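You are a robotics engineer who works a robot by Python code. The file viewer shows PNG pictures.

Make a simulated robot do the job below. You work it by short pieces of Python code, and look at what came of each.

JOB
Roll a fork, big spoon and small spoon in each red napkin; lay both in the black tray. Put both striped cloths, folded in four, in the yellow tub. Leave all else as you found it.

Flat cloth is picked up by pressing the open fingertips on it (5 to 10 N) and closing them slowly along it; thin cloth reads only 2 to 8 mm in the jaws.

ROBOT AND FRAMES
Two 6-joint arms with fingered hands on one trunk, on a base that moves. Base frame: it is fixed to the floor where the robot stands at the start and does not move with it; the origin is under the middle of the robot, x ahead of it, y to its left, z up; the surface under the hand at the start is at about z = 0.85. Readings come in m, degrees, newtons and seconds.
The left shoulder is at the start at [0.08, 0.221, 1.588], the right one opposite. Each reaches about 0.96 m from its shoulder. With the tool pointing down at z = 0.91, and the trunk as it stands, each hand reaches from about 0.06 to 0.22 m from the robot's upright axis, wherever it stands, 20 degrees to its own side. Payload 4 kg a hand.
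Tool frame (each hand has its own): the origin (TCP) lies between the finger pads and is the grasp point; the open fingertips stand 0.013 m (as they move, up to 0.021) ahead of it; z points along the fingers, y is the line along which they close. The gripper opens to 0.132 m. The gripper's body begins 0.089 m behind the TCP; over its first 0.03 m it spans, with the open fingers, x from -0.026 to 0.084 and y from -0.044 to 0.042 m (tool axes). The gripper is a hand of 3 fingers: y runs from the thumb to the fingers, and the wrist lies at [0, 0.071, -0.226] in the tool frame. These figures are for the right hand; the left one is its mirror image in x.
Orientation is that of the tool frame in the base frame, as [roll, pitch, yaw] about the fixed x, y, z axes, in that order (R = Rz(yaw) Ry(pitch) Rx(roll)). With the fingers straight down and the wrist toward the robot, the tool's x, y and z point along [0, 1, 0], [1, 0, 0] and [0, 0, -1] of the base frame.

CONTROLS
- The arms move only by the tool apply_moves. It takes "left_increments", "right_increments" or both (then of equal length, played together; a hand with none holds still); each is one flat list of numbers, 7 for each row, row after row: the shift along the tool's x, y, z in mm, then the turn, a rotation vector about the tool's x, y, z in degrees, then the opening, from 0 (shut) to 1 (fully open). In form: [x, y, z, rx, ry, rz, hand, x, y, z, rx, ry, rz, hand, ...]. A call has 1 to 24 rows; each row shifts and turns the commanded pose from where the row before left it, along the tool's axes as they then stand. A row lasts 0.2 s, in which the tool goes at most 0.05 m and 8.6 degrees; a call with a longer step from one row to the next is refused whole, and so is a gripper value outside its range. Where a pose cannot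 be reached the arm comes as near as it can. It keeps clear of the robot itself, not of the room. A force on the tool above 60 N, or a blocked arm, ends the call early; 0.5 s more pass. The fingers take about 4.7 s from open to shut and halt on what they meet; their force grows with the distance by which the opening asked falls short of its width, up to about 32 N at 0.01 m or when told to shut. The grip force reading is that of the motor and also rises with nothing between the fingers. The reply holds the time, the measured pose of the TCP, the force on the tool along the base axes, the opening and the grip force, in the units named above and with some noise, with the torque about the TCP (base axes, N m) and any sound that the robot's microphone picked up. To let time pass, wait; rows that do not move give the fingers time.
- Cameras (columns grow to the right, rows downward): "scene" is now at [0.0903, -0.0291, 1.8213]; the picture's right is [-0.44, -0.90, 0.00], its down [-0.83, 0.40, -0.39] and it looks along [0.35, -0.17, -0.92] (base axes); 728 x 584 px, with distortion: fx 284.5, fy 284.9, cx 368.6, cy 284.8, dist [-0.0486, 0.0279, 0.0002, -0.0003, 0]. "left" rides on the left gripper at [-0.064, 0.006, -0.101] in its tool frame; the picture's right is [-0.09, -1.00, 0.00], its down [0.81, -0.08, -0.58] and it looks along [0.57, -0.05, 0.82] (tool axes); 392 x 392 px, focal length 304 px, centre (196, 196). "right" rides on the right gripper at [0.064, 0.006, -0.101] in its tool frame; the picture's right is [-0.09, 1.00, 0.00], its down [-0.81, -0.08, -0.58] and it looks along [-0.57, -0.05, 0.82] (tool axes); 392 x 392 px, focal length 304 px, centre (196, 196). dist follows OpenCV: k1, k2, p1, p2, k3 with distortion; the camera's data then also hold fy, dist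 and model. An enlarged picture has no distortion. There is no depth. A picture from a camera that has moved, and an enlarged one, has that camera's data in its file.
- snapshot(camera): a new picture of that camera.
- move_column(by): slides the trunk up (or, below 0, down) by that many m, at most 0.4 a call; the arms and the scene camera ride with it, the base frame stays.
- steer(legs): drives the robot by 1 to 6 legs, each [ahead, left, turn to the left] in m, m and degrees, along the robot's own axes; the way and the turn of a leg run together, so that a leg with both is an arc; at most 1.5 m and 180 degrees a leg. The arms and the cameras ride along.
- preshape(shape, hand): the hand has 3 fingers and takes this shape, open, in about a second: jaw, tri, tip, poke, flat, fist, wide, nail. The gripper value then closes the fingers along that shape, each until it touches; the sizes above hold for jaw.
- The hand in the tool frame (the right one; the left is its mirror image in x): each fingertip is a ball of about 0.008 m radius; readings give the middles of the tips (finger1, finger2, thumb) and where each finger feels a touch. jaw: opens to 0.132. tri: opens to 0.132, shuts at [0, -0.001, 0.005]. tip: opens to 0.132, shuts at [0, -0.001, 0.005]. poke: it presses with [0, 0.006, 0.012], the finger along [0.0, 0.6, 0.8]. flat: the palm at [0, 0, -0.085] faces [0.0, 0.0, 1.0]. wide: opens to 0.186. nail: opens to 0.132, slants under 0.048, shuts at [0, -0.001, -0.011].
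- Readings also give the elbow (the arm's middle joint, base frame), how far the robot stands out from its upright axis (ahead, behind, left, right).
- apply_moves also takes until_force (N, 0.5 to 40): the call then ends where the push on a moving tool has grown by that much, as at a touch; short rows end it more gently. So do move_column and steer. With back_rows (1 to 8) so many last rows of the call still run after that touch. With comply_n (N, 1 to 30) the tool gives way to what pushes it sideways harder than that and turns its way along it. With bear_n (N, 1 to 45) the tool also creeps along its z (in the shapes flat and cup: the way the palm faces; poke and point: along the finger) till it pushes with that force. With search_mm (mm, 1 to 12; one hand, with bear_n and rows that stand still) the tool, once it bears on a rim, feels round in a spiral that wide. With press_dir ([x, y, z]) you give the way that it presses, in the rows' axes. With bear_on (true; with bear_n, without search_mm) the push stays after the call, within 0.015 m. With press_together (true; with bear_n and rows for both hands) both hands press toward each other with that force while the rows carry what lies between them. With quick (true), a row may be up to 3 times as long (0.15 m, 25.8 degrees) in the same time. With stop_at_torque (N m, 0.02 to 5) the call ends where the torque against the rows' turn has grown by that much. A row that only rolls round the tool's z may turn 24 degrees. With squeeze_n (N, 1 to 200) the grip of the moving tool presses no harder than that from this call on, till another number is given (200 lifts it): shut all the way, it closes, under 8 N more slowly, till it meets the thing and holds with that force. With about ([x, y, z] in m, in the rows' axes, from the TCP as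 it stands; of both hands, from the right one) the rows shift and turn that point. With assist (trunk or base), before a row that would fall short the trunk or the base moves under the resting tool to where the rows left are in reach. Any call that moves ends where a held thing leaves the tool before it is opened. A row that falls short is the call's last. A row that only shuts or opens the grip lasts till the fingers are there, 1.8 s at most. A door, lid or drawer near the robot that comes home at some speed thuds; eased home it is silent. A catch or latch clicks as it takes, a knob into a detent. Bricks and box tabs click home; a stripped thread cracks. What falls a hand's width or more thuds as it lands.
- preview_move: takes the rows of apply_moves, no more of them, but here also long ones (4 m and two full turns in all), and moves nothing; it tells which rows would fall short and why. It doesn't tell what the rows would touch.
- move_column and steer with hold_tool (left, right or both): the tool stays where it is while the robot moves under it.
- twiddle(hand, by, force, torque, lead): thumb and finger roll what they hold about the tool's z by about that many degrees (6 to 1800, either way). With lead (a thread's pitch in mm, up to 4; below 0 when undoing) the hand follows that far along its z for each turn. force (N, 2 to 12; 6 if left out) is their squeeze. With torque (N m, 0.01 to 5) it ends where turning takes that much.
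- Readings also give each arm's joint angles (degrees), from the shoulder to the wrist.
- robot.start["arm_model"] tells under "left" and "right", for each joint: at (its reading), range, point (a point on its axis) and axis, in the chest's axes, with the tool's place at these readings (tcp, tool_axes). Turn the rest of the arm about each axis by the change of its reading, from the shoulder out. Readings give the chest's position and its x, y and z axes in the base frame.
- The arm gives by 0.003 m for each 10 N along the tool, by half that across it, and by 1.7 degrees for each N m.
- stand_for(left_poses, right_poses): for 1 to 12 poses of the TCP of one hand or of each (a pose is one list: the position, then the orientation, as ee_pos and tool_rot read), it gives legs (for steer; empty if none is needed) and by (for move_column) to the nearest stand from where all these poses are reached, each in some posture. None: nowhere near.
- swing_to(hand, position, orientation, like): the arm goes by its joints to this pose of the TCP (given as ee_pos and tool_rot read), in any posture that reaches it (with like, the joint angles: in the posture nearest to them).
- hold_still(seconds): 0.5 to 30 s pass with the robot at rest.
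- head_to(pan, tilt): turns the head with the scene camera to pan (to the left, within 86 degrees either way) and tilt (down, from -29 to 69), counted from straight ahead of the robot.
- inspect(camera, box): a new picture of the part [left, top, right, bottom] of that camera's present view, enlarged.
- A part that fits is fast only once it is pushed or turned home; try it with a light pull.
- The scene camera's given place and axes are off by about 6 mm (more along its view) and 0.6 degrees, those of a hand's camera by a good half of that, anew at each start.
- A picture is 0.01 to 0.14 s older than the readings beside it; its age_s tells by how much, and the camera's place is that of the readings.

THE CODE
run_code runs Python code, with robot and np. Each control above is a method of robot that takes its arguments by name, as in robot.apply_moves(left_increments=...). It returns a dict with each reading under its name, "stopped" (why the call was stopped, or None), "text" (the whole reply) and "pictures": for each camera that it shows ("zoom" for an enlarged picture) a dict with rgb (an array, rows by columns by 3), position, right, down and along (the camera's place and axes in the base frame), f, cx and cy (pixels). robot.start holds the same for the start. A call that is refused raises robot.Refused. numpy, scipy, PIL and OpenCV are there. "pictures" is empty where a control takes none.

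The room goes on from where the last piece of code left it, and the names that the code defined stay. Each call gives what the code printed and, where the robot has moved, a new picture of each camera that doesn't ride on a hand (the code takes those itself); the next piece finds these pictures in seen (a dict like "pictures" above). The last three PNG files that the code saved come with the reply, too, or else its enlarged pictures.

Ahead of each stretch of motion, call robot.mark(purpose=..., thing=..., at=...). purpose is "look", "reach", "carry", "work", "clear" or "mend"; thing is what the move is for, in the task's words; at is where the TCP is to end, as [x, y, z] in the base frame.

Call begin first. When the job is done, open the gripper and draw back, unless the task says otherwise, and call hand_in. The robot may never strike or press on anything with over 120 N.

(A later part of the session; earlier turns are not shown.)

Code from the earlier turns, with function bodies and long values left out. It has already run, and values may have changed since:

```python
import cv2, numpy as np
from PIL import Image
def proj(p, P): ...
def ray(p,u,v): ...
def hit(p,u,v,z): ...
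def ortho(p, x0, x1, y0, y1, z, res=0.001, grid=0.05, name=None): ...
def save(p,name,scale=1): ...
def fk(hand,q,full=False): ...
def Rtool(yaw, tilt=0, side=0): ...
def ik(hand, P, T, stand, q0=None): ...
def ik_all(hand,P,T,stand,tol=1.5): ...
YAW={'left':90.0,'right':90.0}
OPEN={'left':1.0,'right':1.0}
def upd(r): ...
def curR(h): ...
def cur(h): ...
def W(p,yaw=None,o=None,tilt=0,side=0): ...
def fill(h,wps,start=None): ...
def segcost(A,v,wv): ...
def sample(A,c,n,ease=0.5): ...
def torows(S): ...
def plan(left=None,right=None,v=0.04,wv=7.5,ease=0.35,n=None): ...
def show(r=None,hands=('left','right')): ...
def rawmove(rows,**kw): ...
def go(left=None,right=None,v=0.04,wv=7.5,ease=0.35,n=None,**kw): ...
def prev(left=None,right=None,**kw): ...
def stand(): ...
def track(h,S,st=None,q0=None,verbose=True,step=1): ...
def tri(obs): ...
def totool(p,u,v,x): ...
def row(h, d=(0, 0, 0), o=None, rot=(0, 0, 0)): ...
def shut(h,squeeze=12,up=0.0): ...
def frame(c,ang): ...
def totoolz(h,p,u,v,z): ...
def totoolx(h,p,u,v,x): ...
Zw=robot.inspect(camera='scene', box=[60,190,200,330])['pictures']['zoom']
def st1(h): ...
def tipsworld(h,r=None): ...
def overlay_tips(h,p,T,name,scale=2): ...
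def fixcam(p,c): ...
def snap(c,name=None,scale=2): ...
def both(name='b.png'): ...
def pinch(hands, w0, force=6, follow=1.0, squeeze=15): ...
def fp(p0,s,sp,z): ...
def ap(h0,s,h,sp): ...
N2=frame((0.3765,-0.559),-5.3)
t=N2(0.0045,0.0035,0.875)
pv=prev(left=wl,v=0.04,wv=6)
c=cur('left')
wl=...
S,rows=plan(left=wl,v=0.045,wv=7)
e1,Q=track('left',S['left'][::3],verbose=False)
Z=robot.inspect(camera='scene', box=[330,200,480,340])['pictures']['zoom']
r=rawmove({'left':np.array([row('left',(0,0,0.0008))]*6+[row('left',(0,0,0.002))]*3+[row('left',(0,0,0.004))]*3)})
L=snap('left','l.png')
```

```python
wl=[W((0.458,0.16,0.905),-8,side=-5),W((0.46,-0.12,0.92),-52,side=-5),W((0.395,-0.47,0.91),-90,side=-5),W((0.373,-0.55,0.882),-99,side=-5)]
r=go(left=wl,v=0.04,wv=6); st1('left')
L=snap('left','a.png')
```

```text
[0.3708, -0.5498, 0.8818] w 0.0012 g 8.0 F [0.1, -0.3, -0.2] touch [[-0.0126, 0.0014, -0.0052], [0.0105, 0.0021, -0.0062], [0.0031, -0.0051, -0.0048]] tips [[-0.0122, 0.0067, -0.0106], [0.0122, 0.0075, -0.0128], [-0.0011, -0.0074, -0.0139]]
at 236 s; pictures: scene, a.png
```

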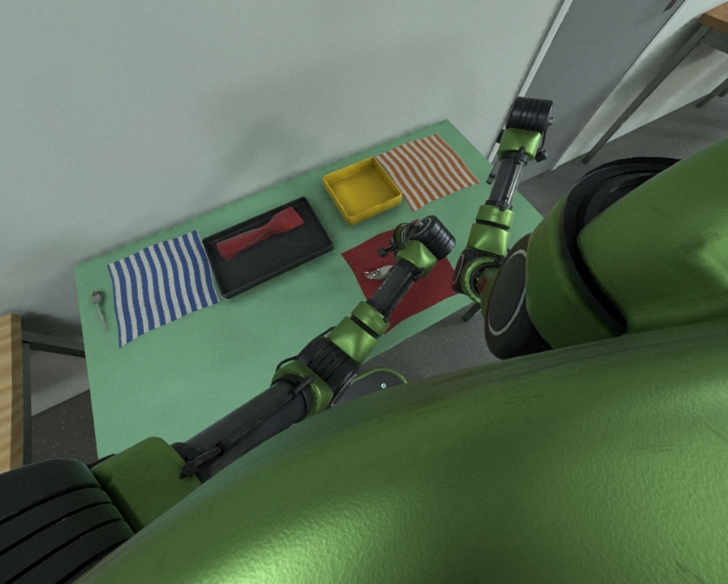

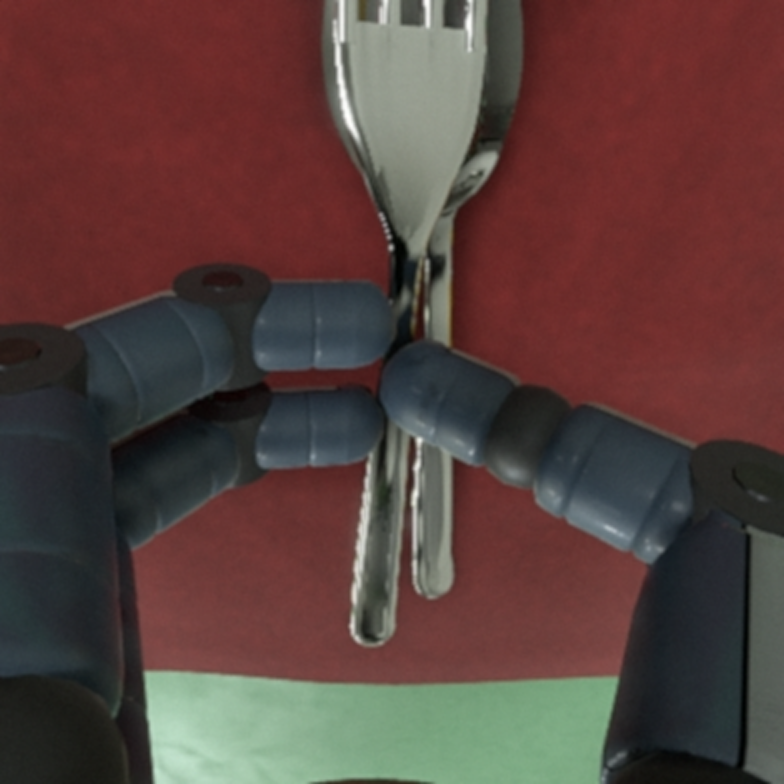

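```python
r=go(left=[W((0.374,-0.547,0.8645),-99,side=-5)],v=0.004,ease=0,until_force=3); st1('left')
robot.mark(purpose='clear',thing='fork',at=[0.374,-0.547,0.89])
r=rawmove({'left':np.array([row('left',(0,0,0.001),o=0.13)])})
c=cur('left')
robot.mark(purpose='reach',thing='small spoon',at=[0.715,0.24,0.855])
wl=[W((c[0],c[1]+0.003,0.895),-98,0.14,side=-4),W((0.43,-0.42,0.925),-85,side=0),W((0.58,-0.08,0.935),-42,side=3),W((0.70,0.21,0.905),-4,side=7),W((0.712,0.24,0.882),0,0.12,side=8)]
S,rows=plan(left=wl,v=0.045,wv=7)
e1,Q=track('left',S['left'][::3],verbose=False); print(e1,len(rows['left']))
if e1<2:
    r=rawmove(rows); st1('left')
    L=snap('left','l.png')
    ortho(L,0.62,0.80,0.18,0.30,0.860,res=0.00025,grid=0.01,name='a.png')
    Z=robot.inspect(camera='scene', box=[330,200,480,340])['pictures']['zoom']; ortho(Z,0.17,0.53,-0.74,-0.38,0.860,res=0.0005,grid=0.02,name='c.png')
```

```text
[0.3742, -0.5466, 0.8647] w 0.0015 g 7.7 F [0.3, -0.3, 0.9] touch [[-0.0099, 0.0016, -0.0057], [0.0133, 0.0013, -0.0059], [0.0025, -0.0053, -0.0056]] tips [[-0.0119, 0.0066, -0.0123], [0.0127, 0.0071, -0.0125], [-0.0011, -0.0074, -0.0139]]
1.4326777411613099e-11 25
[0.712, 0.2405, 0.8826] w 0.0161 g 0.0 F [-0.2, -0.6, 0.7] touch None tips [[-0.0119, 0.016, -0.0109], [0.0121, 0.0161, -0.0115], [-0.0002, -0.0178, -0.0111]]
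at 245 s; pictures: scene, l.png, a.png, c.png
```

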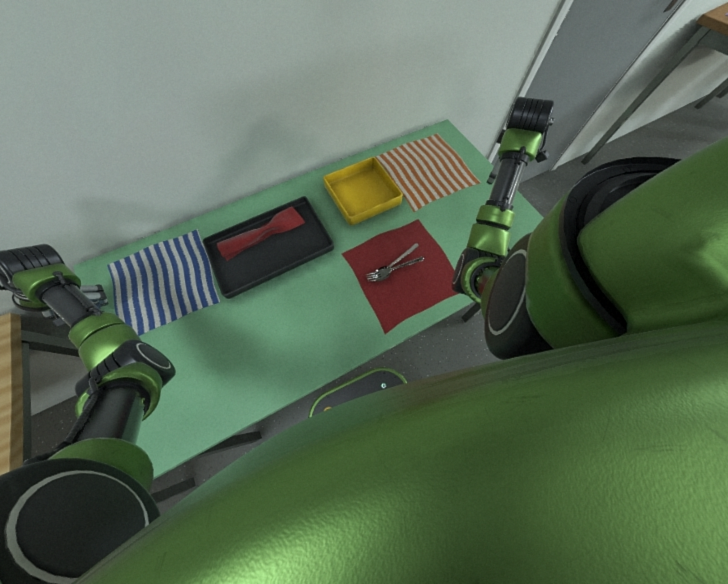

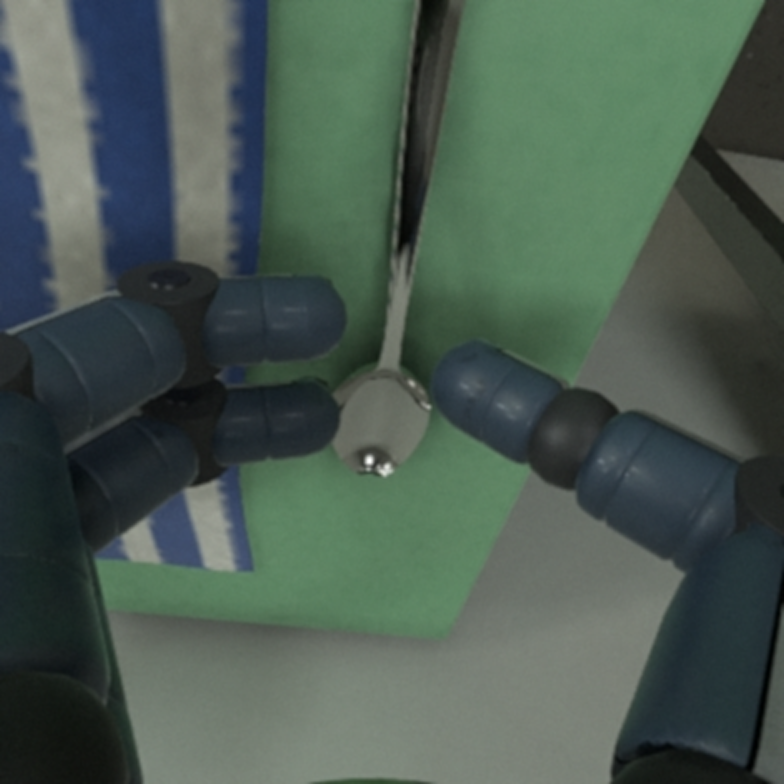

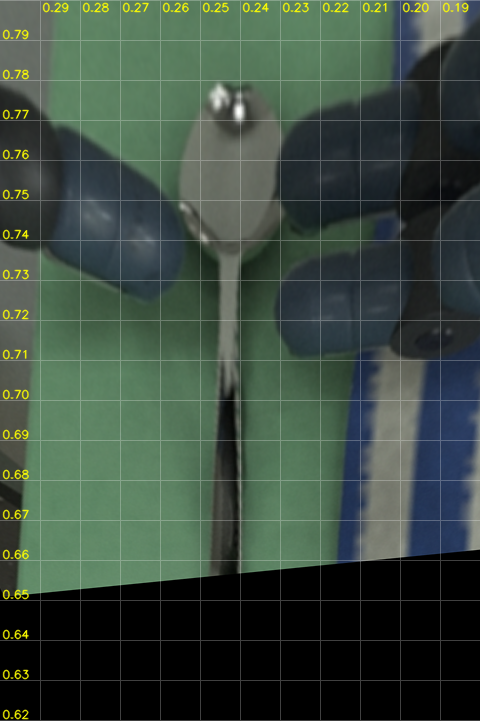

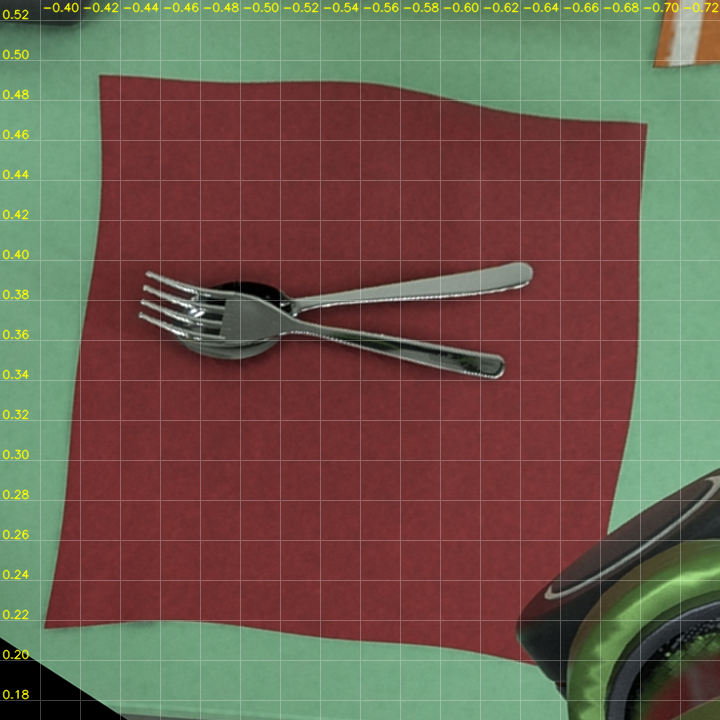

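```python
ortho(Zw,0.62,0.80,0.21,0.28,0.8515,res=0.0002,grid=0.01,name='a.png')
im=ortho(Zw,0.63,0.75,0.232,0.262,0.8515,res=0.0002,grid=0).astype(float)
for x in (0.648,0.66,0.675,0.69,0.705,0.72,0.73):
    rowi=im[int((0.75-x)/0.0002)]; m=(rowi[:,1]-rowi[:,0])<18; ys=0.262-np.where(m)[0]*0.0002
    print(x,ys.mean().round(4),(ys.max()-ys.min()).round(4))
```

```text
0.648 0.2406 0.008
0.66 0.2401 0.0078
0.675 0.2407 0.007
0.69 0.2416 0.006
0.705 0.2427 0.0046
0.72 0.2437 0.0034
0.73 0.2441 0.003
at 245 s; pictures: a.png
```

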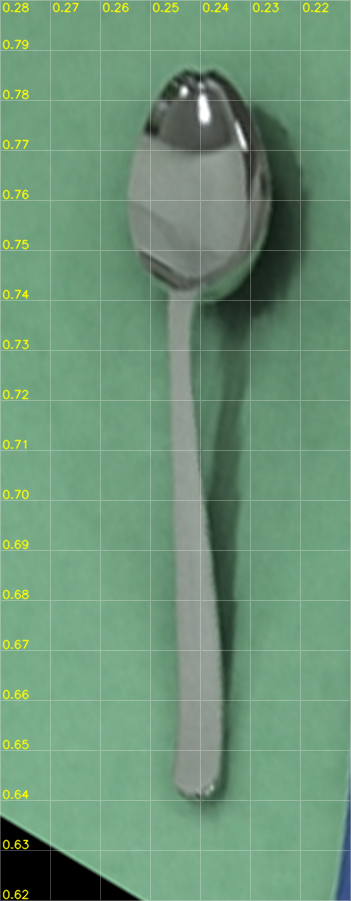

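```python
r=go(left=[W((0.714,0.2425,0.866),-0.8,0.11,side=8),W((0.7145,0.243,0.853),-0.8,0.11,side=8)],v=0.006,until_force=4); st1('left')
r=shut('left',8)
robot.mark(purpose='carry',thing='small spoon',at=[0.378,-0.575,0.865])
r=rawmove({'left':np.array([row('left',(0,0,0.0008))]*6+[row('left',(0,0,0.002))]*3+[row('left',(0,0,0.004))]*3)}); st1('left')
L=snap('left','l.png')
```

```text
[0.7145, 0.2425, 0.8524] w 0.0146 g 0.1 F [-0.1, -0.1, 0.6] touch None tips [[-0.012, 0.0153, -0.0113], [0.0115, 0.0149, -0.0102], [0.0003, -0.018, -0.0129]]
left w 0.0006 g 4.8 F [-0.8, -0.1, 4.4] touch [[-0.0138, 0.0021, -0.0064], [0.01, 0.0025, -0.0063], [0.0003, -0.0027, -0.0071]] tips [[-0.0121, 0.0087, -0.0119], [0.012, 0.0066, -0.0117], [0.0, -0.0068, -0.0132]]
[0.7144, 0.2428, 0.8754] w 0.0 g 8.0 F [-0.2, -0.2, -0.5] touch [[-0.0123, 0.0011, -0.0059], [0.0104, 0.001, -0.005], [-0.0042, -0.0026, -0.0041]] tips [[-0.0117, 0.0072, -0.0126], [0.0123, 0.0065, -0.0107], [0.0008, -0.0077, -0.0135]]
at 251 s; pictures: scene, l.png
```

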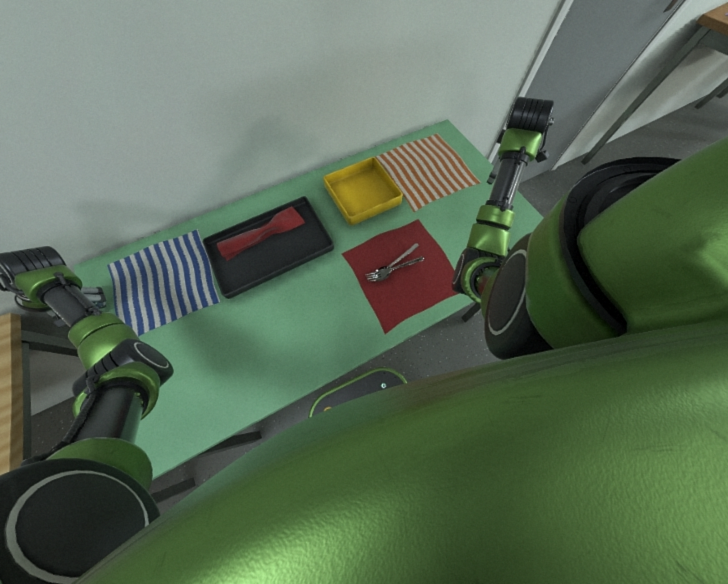

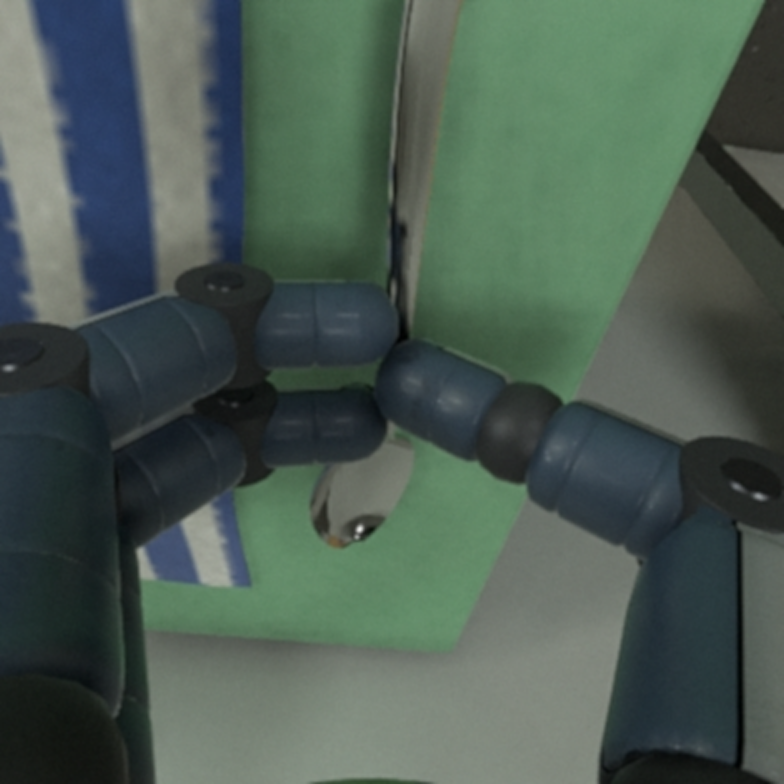

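```python
def leg_to(x,y,hd):
    s=stand(); a=np.radians(s[2]); d=np.array([x-s[0],y-s[1]]); dh=hd-s[2]
    a+=np.radians(dh)/2
    return [float(d[0]*np.cos(a)+d[1]*np.sin(a)),float(-d[0]*np.sin(a)+d[1]*np.cos(a)),float(dh)]
def pre(wp,new):
    # pose that, riding with the base to the stand 'new', becomes wp
    s=stand(); a=np.radians(s[2]-new[2]); Rz=np.array([[np.cos(a),-np.sin(a)],[np.sin(a),np.cos(a)]])
    q=np.array(wp,float); q[:2]=np.array(s[:2])+Rz@(q[:2]-np.array(new[:2])); q[3]+=s[2]-new[2]; return q
def drive(x,y,hd,**kw):
    h0=stand()[2]; r=upd(robot.steer(legs=[leg_to(x,y,hd)],**kw))
    if 'hold_tool' not in kw:
        for h in YAW: YAW[h]+=stand()[2]-h0
    show(r); return r
S2=(-0.037,-0.52,-5.5)
b=totoolz('left',L,362/2,490/2,0.002); e=totoolz('left',L,432/2,5/2,-0.003)
th=np.degrees(np.arctan2(b[1]-e[1],b[0]-e[0])); print(b,e,th)
yaw=-92.5+th; t=np.array([0.377,-0.622,0])-Rtool(yaw,0,8)@b; print(yaw,t)
wl=[W((0.70,0.21,0.91),-5,side=8),W((0.56,-0.05,0.93),-45,side=8),pre(W((t[0],t[1],0.91),yaw,side=8),S2)]
wr=[W((0.46,-0.72,0.98),230),pre(W((0.45,-0.76,0.95),252,0.16),S2)]
S,rows=plan(left=wl,right=wr,v=0.04,wv=6)
e1,Q=track('left',S['left'][::3],verbose=False); e2,Q2=track('right',S['right'][::3],verbose=False); print(e1,e2,len(rows['left']),Q2.round()[:,[0,3,5,6]].T)
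if max(e1,e2)<2:
    r=rawmove(rows); st1('left')
    if not r['stopped']:
        r=drive(*S2); st1('left')
        L=snap('left','l.png'); ortho(L,0.28,0.48,-0.72,-0.48,0.857,res=0.0003,grid=0.01,name='a.png')
```

```text
[0.0406 0.0021 0.002 ] [-0.058  -0.0014 -0.003 ] 2.0302431735953457
-90.46975682640465 [ 0.3794 -0.5816 -0.0037]
1.2854135024872348e-12 3.1141641666893536 19 [[  43.   39.   33.   24.   13.    3.   -5.]
 [  97.  103.  110.  117.  121.  123.  122.]
 [ -85.  -86.  -88.  -89.  -89.  -88.  -87.]
 [-168. -171. -172. -172. -172. -168. -165.]]
at 251 s; pictures: none, as the robot has not moved
```

```python
wr=[W((0.47,-0.72,0.98),222),pre(W((0.45,-0.76,0.95),248,0.16),S2)]
S,rows=plan(left=wl,right=wr,v=0.04,wv=6)
e1,Q=track('left',S['left'][::3],verbose=False); e2,Q2=track('right',S['right'][::3],verbose=False); print(e1,e2,len(rows['left']),Q2.round()[:,[0,3,5,6]].T)
if max(e1,e2)<2:
    r=rawmove(rows); st1('left')
    if not r['stopped']:
        r=drive(*S2); st1('left')
        L=snap('left','l.png'); ortho(L,0.28,0.48,-0.72,-0.48,0.857,res=0.0003,grid=0.01,name='a.png')
```

```text
1.2854135024872348e-12 2.235048624632305e-12 19 [[  43.   39.   32.   22.   12.    2.   -6.]
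 [  97.  102.  108.  115.  120.  122.  122.]
 [ -85.  -86.  -88.  -90.  -90.  -89.  -88.]
 [-168. -168. -167. -166. -164. -162. -161.]]
[0.4191, -0.3022, 0.9107] w 0.0 g 7.5 F [0.3, 0.0, 0.4] touch [[-0.0114, 0.0006, -0.0062], [0.0115, 0.0018, -0.0049], [-0.0046, -0.0033, -0.0041]] tips [[-0.0119, 0.0065, -0.0109], [0.012, 0.0071, -0.0108], [0.0007, -0.006, -0.0126]]
t 258.1 stopped: None | base [-0.0378, -0.5169, -5.9] chest z 1.3793
  left [ 0.3781 -0.5833  0.9109] [-90.7   0.1   8. ] w 0.0 g 8.1 F [0.6, -0.4, -0.4] q [-39.2, -2.0, 0.0, 120.8, -21.9, -84.0, -137.5]
  right [ 0.4486 -0.7613  0.9503] [247.8   0.1  -0.2] w 0.0226 g 0.0 F [0.0, 0.2, 0.3] q [-7.8, 3.8, 0.0, 122.0, -15.2, -88.4, -160.5]
[0.3781, -0.5833, 0.9109] w 0.0 g 8.1 F [0.6, -0.4, -0.4] touch [[-0.012, 0.0014, -0.0062], [0.0079, 0.001, -0.0051], [-0.0039, -0.0024, -0.0039]] tips [[-0.0119, 0.0065, -0.0109], [0.012, 0.0071, -0.0108], [0.0007, -0.006, -0.0126]]
at 258 s; pictures: scene, l.png, a.png
```

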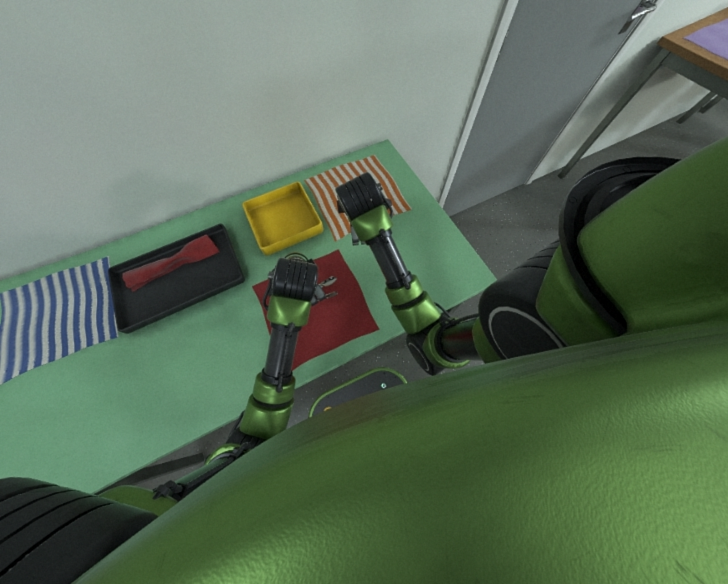

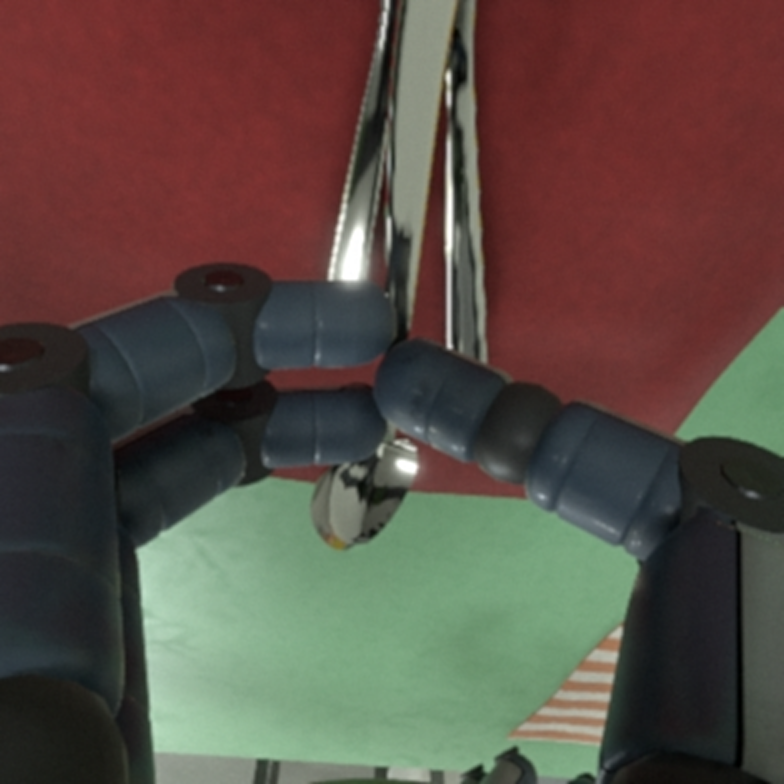

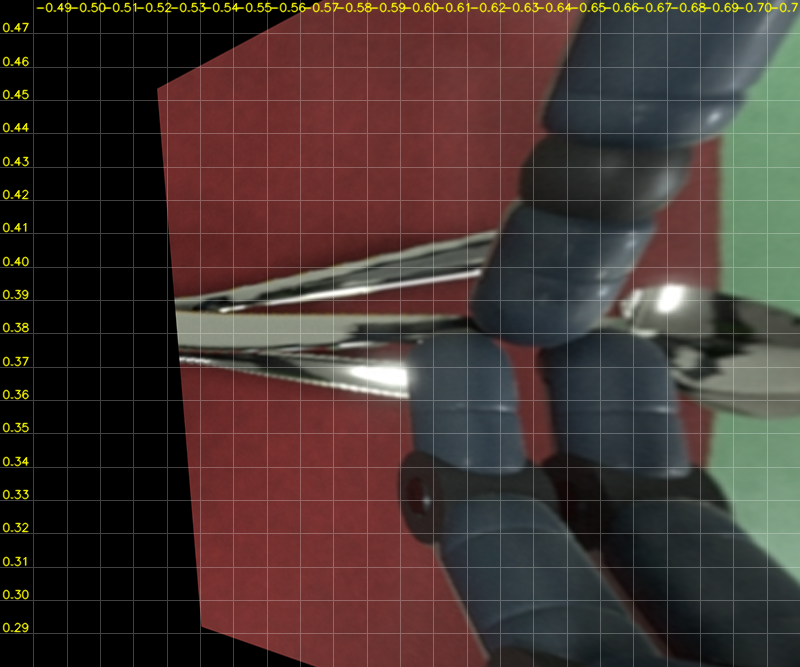

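```python
r=go(left=[W((0.384,-0.583,0.882),-88.5,side=2)],v=0.008,wv=2)
r=go(left=[W((0.384,-0.583,0.865),-88.5,side=0)],v=0.004,ease=0,until_force=3); st1('left')
robot.mark(purpose='clear',thing='small spoon',at=[0.384,-0.583,0.89])
r=rawmove({'left':np.array([row('left',(0,0,0.001),o=0.11)])})
c=cur('left')
robot.mark(purpose='reach',thing='red napkin, far edge',at=[0.476,-0.455,0.868])
wl=[W((c[0],c[1]+0.002,0.893),-89,0.12),W((0.44,-0.51,0.908),-91),W((0.474,-0.455,0.903),-92)]
wr=[W((0.45,-0.73,0.935),254),W((0.452,-0.70,0.915),261),W((0.452,-0.684,0.903),264,0.17)]
r=go(left=wl,right=wr,v=0.025); show(r)
L,R=both()
a=ortho(L,0.33,0.54,-0.60,-0.40,0.8535,res=0.0003,grid=0.01); b=ortho(R,0.33,0.54,-0.74,-0.54,0.8535,res=0.0003,grid=0.01)
Image.fromarray(np.hstack([a,b])).save('a.png')
Z=robot.inspect(camera='scene', box=[240,230,400,390])['pictures']['zoom']; ortho(Z,0.17,0.53,-0.74,-0.38,0.860,res=0.0005,grid=0.02,name='c.png')
```

```text
[0.3839, -0.5827, 0.8656] w 0.0 g 8.1 F [0.1, -0.3, 1.6] touch [[-0.0126, 0.0021, -0.0056], [0.0125, 0.0015, -0.0054], [-0.0037, -0.0027, -0.0022]] tips [[-0.0119, 0.0065, -0.0109], [0.012, 0.0071, -0.0108], [0.0007, -0.006, -0.0126]]
t 264.8 stopped: None | base [-0.0379, -0.5168, -5.9] chest z 1.3793
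  left [ 0.4751 -0.4552  0.9035] [-92.2   0.2  -0. ] w 0.0152 g 0.1 F [-0.3, -0.7, 0.4] q [-17.4, 1.6, 0.0, 115.9, -13.5, -79.8, -161.3]
  right [ 0.4522 -0.6847  0.9031] [263.9   0.2   0.1] w 0.0232 g 0.0 F [0.2, -0.5, 0.4] q [-16.7, 1.4, 0.0, 116.1, -11.2, -79.2, -164.7]
at 265 s; pictures: scene, b.png, a.png, c.png
```

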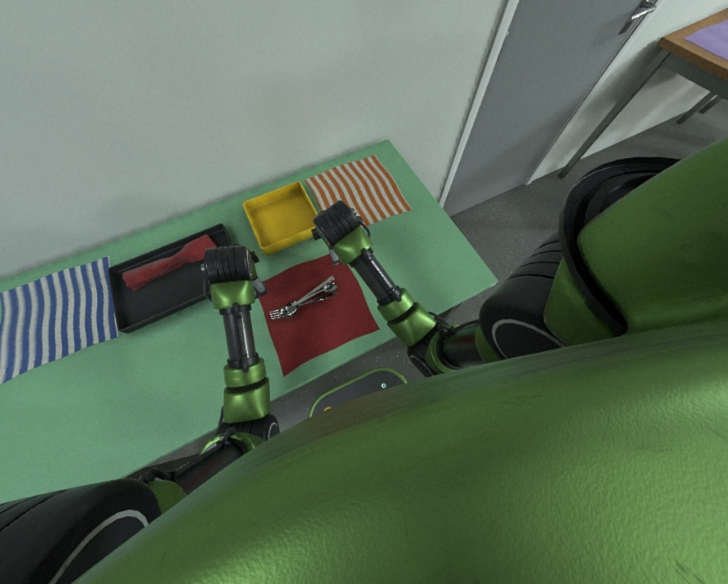

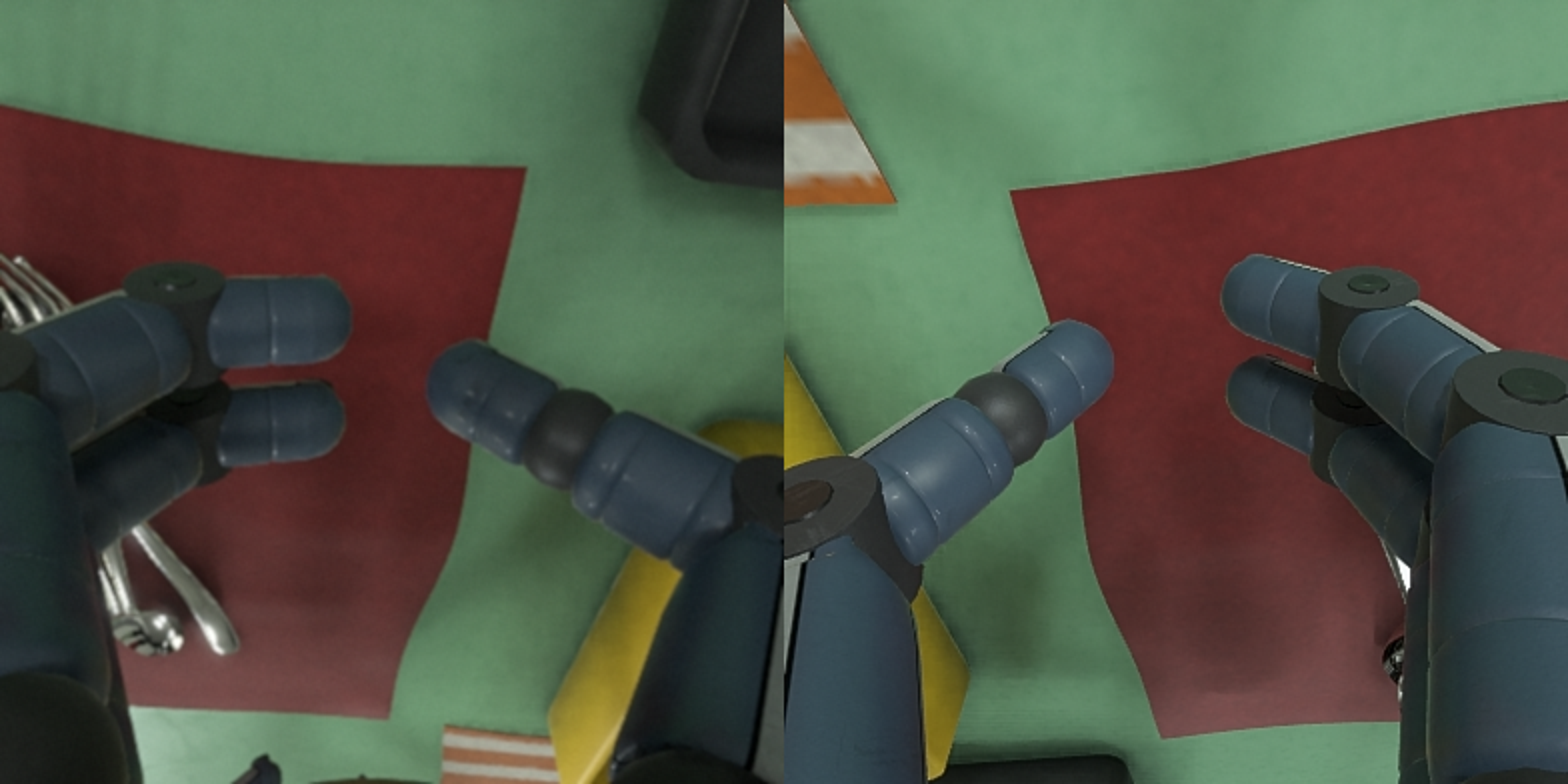

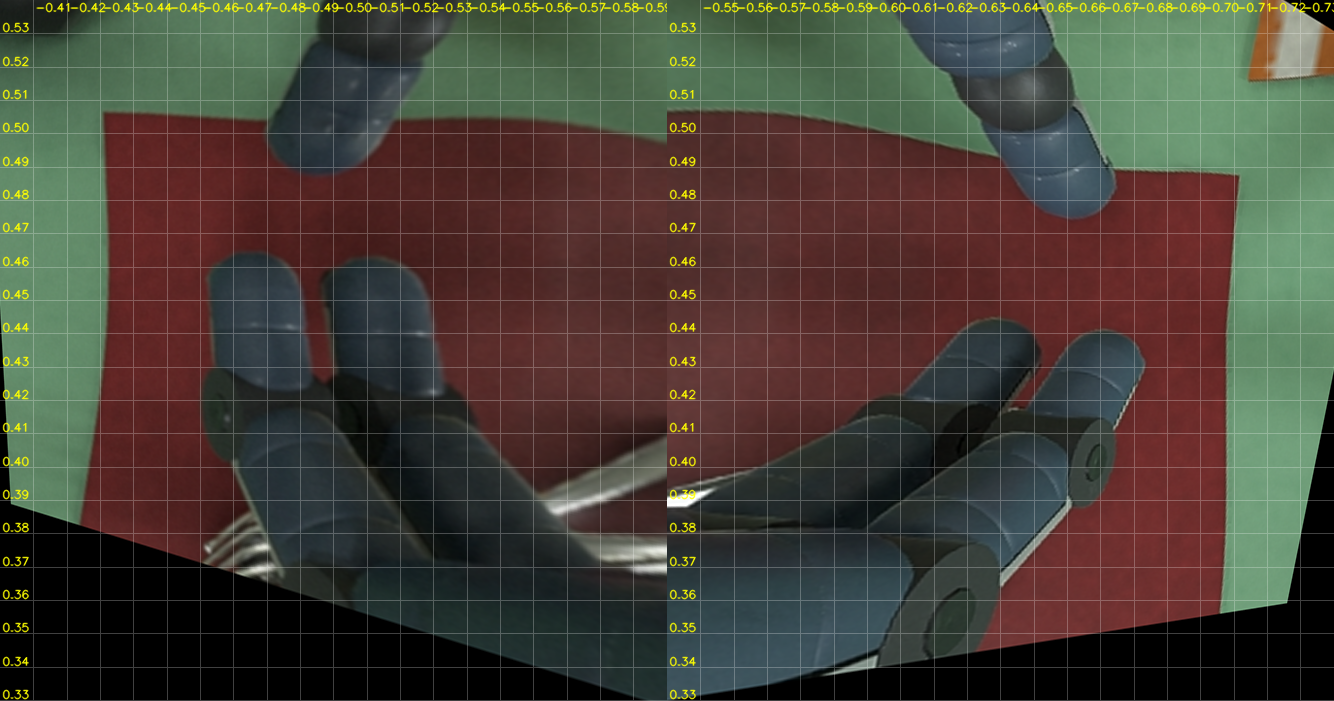

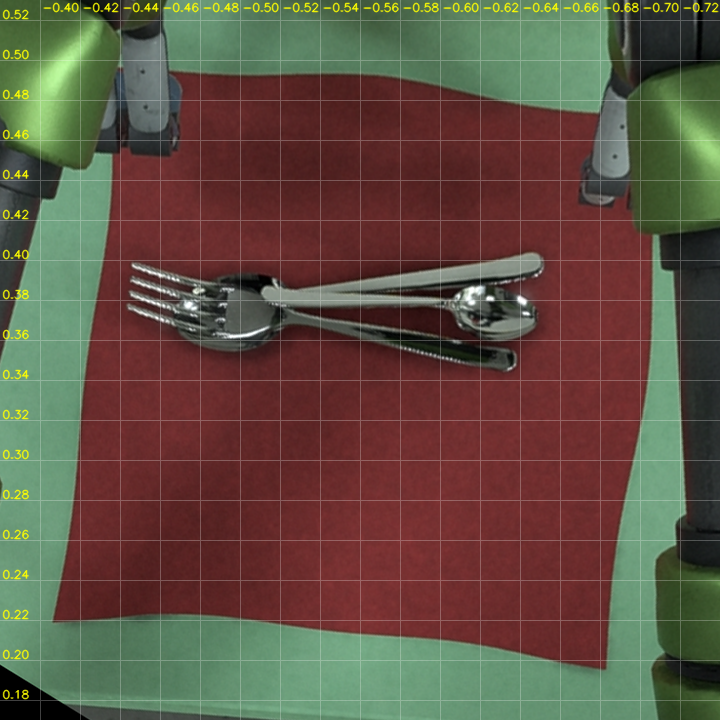

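```python
r=upd(robot.preshape(shape='jaw',hand='left')); OPEN['left']=1.0
r=rawmove({'left':np.array([row('left',o=0.17)]*3)}); st1('left')
robot.mark(purpose='work',thing='red napkin, pinch up far edge',at=[0.472,-0.456,0.863])
r=go(left=[W((0.4775,-0.456,0.882),-92,0.17),W((0.4775,-0.456,0.867),-92,0.17)],right=[W((0.461,-0.686,0.882),265,0.17),W((0.461,-0.686,0.867),265,0.17)],v=0.008); st1('left'); st1('right')
both('a.png')
r=pinch(['left','right'],0.0225,force=8,follow=0.6)
L,R=both()
```

```text
[0.4751, -0.4552, 0.9035] w 0.0242 g 0.0 F [-0.5, -0.5, 0.7] touch None tips [[-0.0123, 0.0193, 0.0047], [0.0123, 0.0188, 0.0047], [-0.0008, -0.0202, 0.0042]]
[0.4771, -0.4563, 0.8667] w 0.0239 g 0.0 F [-0.2, 0.0, 0.3] touch None tips [[-0.0123, 0.0193, 0.0047], [0.0123, 0.0188, 0.0047], [-0.0008, -0.0202, 0.0042]]
[0.4608, -0.6853, 0.8669] w 0.0232 g 0.0 F [-0.6, -0.4, 0.6] touch None tips [[0.0118, 0.0194, 0.0047], [-0.0121, 0.0191, 0.005], [0.0005, -0.0207, 0.0036]]
[0.4716, -0.456, 0.862] w 0.0084 g 14.8 F [2.4, -0.7, 8.7] touch None tips [[-0.0128, 0.0047, 0.0021], [0.0115, 0.0052, 0.0023], [0.0004, -0.0066, 0.0008]]
[0.4552, -0.6851, 0.8615] w 0.0065 g 15.0 F [1.6, 0.2, 8.2] touch None tips [[0.0127, 0.003, 0.0026], [-0.0124, 0.0052, 0.002], [0.0003, -0.0053, -0.0002]]
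at 272 s; pictures: scene, a.png, b.png
```

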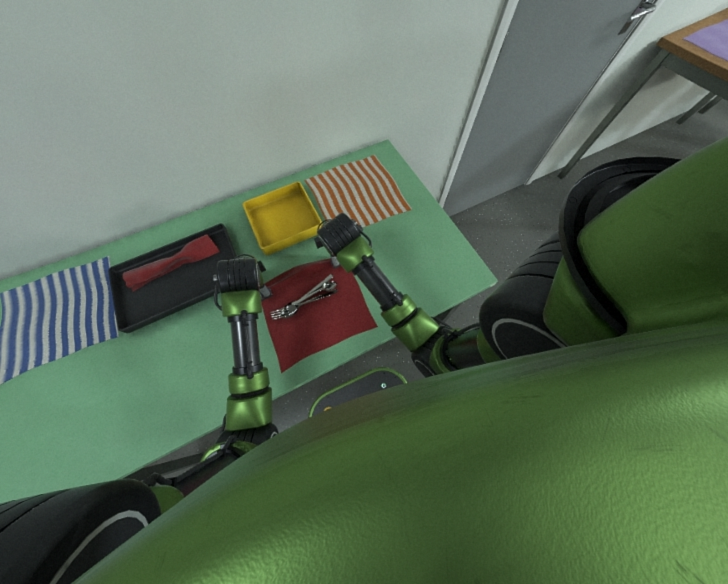

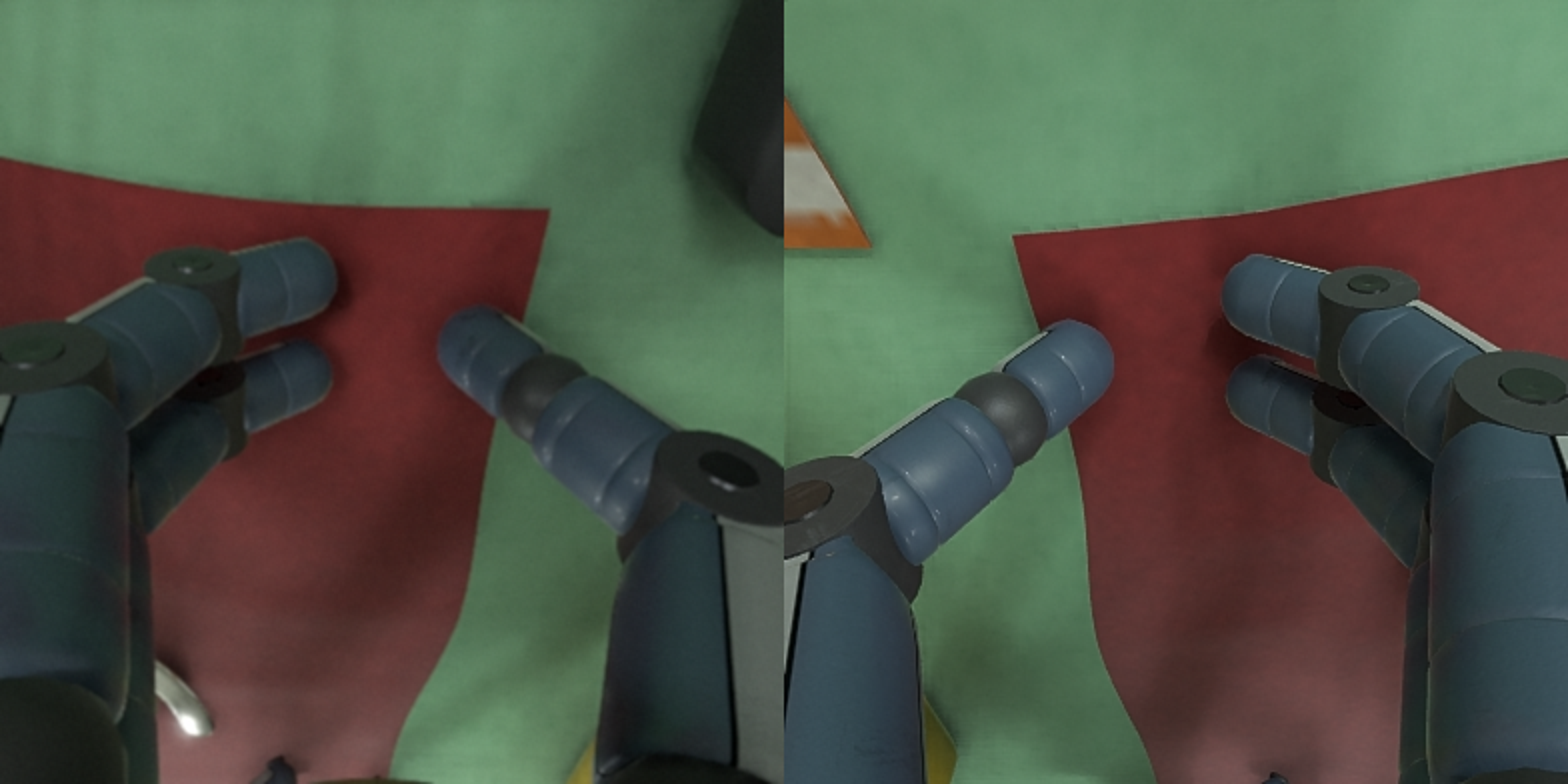

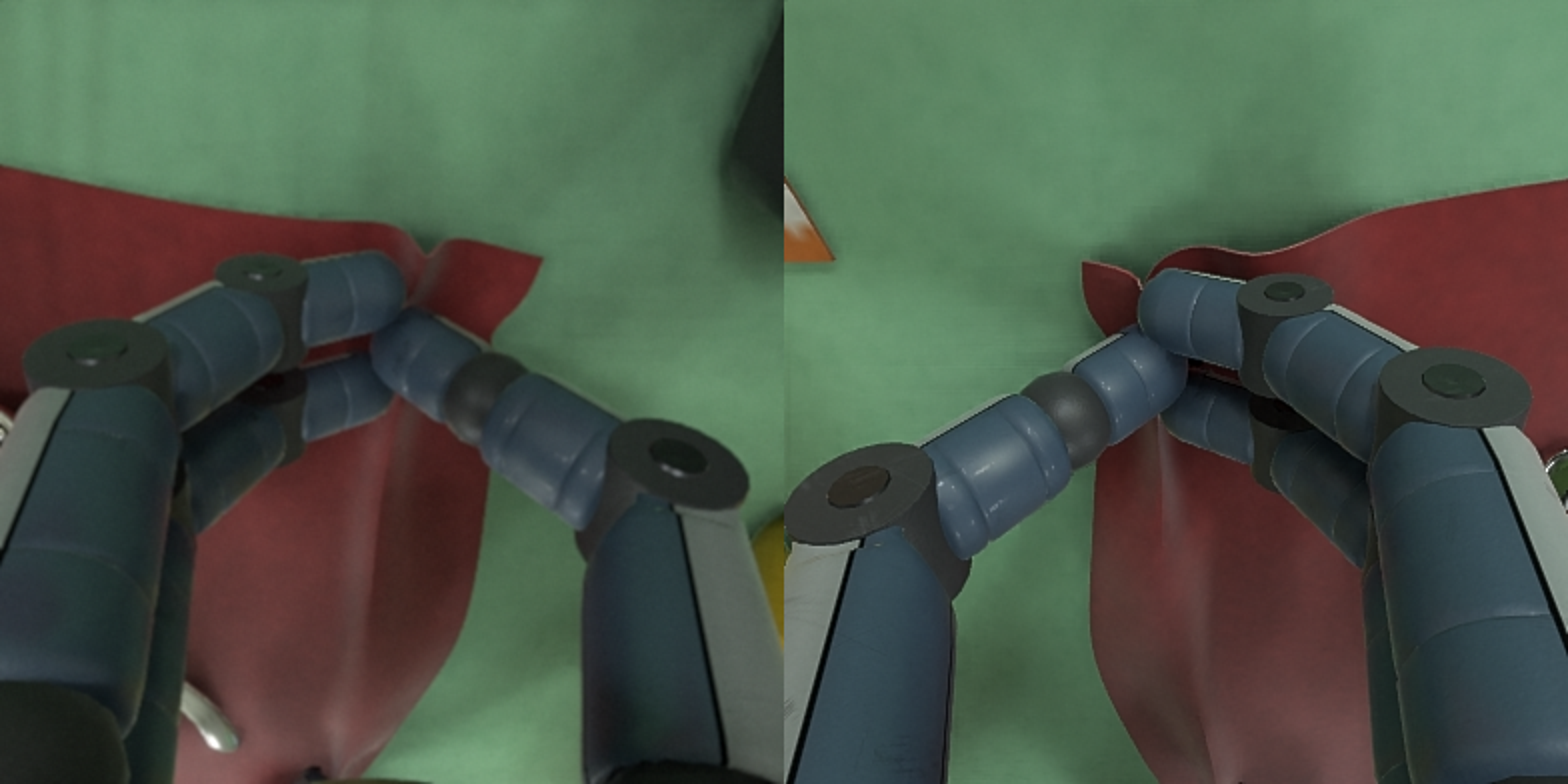

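```python
robot.mark(purpose='work',thing='red napkin, fold edge over cutlery',at=[0.36,-0.447,0.88])
u=np.array([np.cos(np.radians(-4.5)),np.sin(np.radians(-4.5)),0]); w=np.array([-u[1],u[0],0])
hl=np.array([0.4716,-0.456,0])-0.066*u; hr=np.array([0.4552,-0.6851,0])-0.067*u
arc=[(0.060,0.028),(0.036,0.054),(0.008,0.066)]
r=go(left=[W(ap(hl,s,h+0.003,0.002),-92) for s,h in arc],right=[W(ap(hr,s,h+0.003,-0.002),265) for s,h in arc],v=0.011); st1('left'); st1('right')
L,R=both()
Z=robot.inspect(camera='scene', box=[240,230,400,390])['pictures']['zoom']; ortho(Z,0.17,0.53,-0.74,-0.38,0.860,res=0.0005,grid=0.02,name='c.png')
```

```text
[0.4132, -0.4498, 0.9318] w 0.0047 g 15.2 F [0.3, -3.2, 0.2] touch None tips [[-0.012, 0.0048, 0.0024], [0.0116, 0.0062, 0.0033], [0.0001, -0.0032, -0.0006]]
[0.396, -0.6821, 0.9306] w 0.0025 g 15.1 F [0.2, 3.0, -0.4] touch None tips [[0.0127, 0.003, 0.0026], [-0.0118, 0.005, 0.004], [-0.0004, -0.0032, 0.0012]]
at 275 s; pictures: scene, b.png, c.png
```

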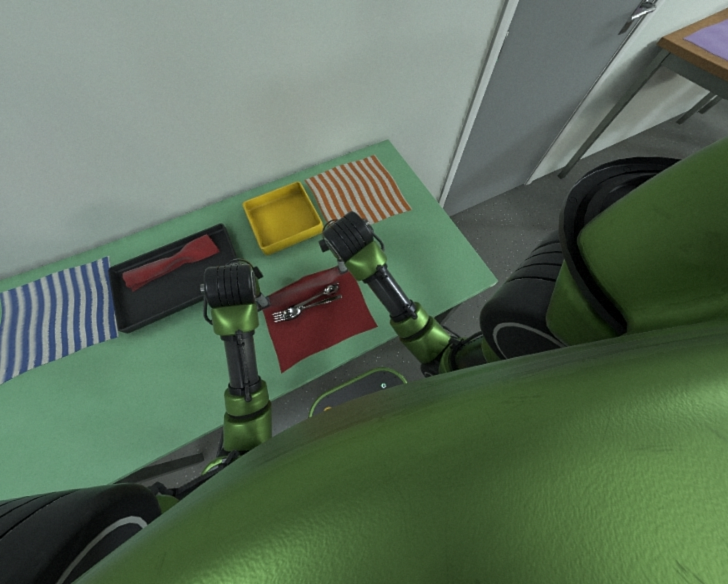

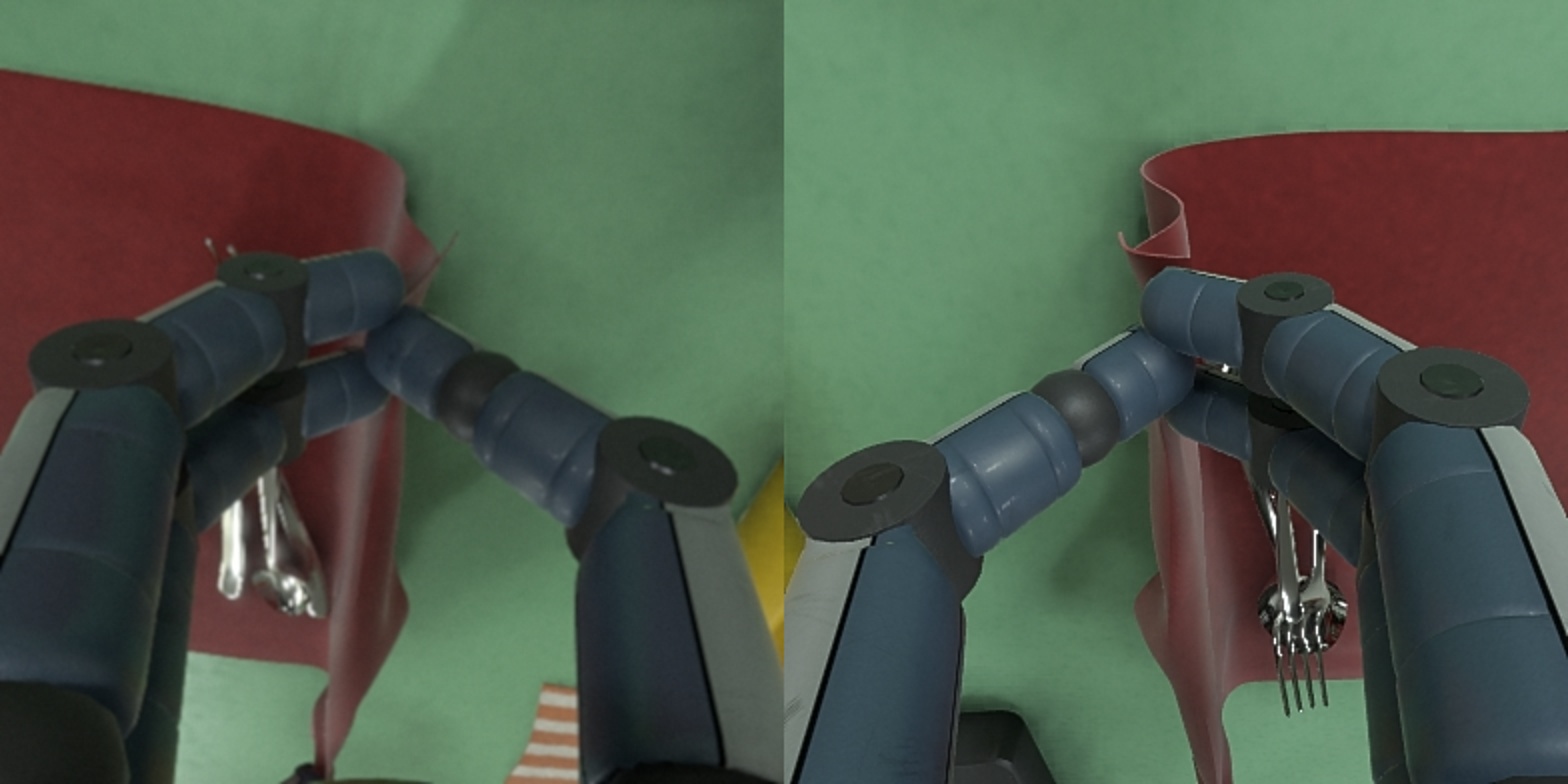

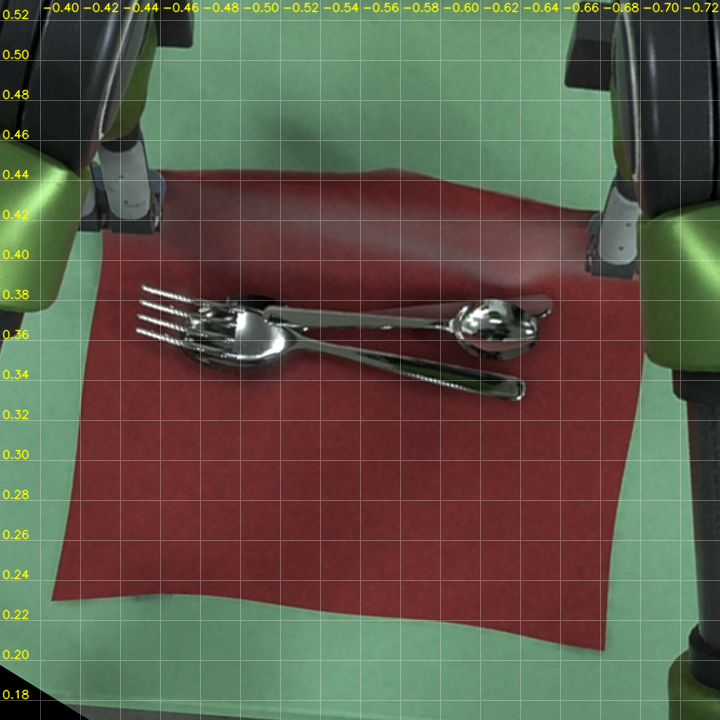

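```python
arcl=[(-0.018,0.058),(-0.040,0.036),(-0.049,0.013)]; arcr=[(-0.018,0.058),(-0.040,0.036),(-0.049,0.011)]
r=go(left=[W(ap(hl,s,h,sp),-92) for (s,h),sp in zip(arcl,(0.001,0.001,-0.001))],right=[W(ap(hr,s,h,-sp),265) for (s,h),sp in zip(arcr,(0.001,0.001,-0.001))],v=0.009); st1('left'); st1('right')
L,R=both()
Z=robot.inspect(camera='scene', box=[240,230,400,390])['pictures']['zoom']; ortho(Z,0.17,0.53,-0.74,-0.38,0.865,res=0.0005,grid=0.02,name='c.png')
```

```text
[0.3566, -0.4473, 0.8782] w 0.0019 g 14.5 F [-0.4, -0.4, 0.4] touch None tips [[-0.0128, 0.0036, 0.0026], [0.0127, 0.0044, 0.0025], [-0.0002, -0.0023, -0.0001]]
[0.3393, -0.6756, 0.8768] w 0.0022 g 15.2 F [-0.2, -0.7, 0.4] touch None tips [[0.0127, 0.003, 0.0026], [-0.0108, 0.0049, 0.0028], [-0.0003, -0.0028, 0.0004]]
at 278 s; pictures: scene, b.png, c.png
```

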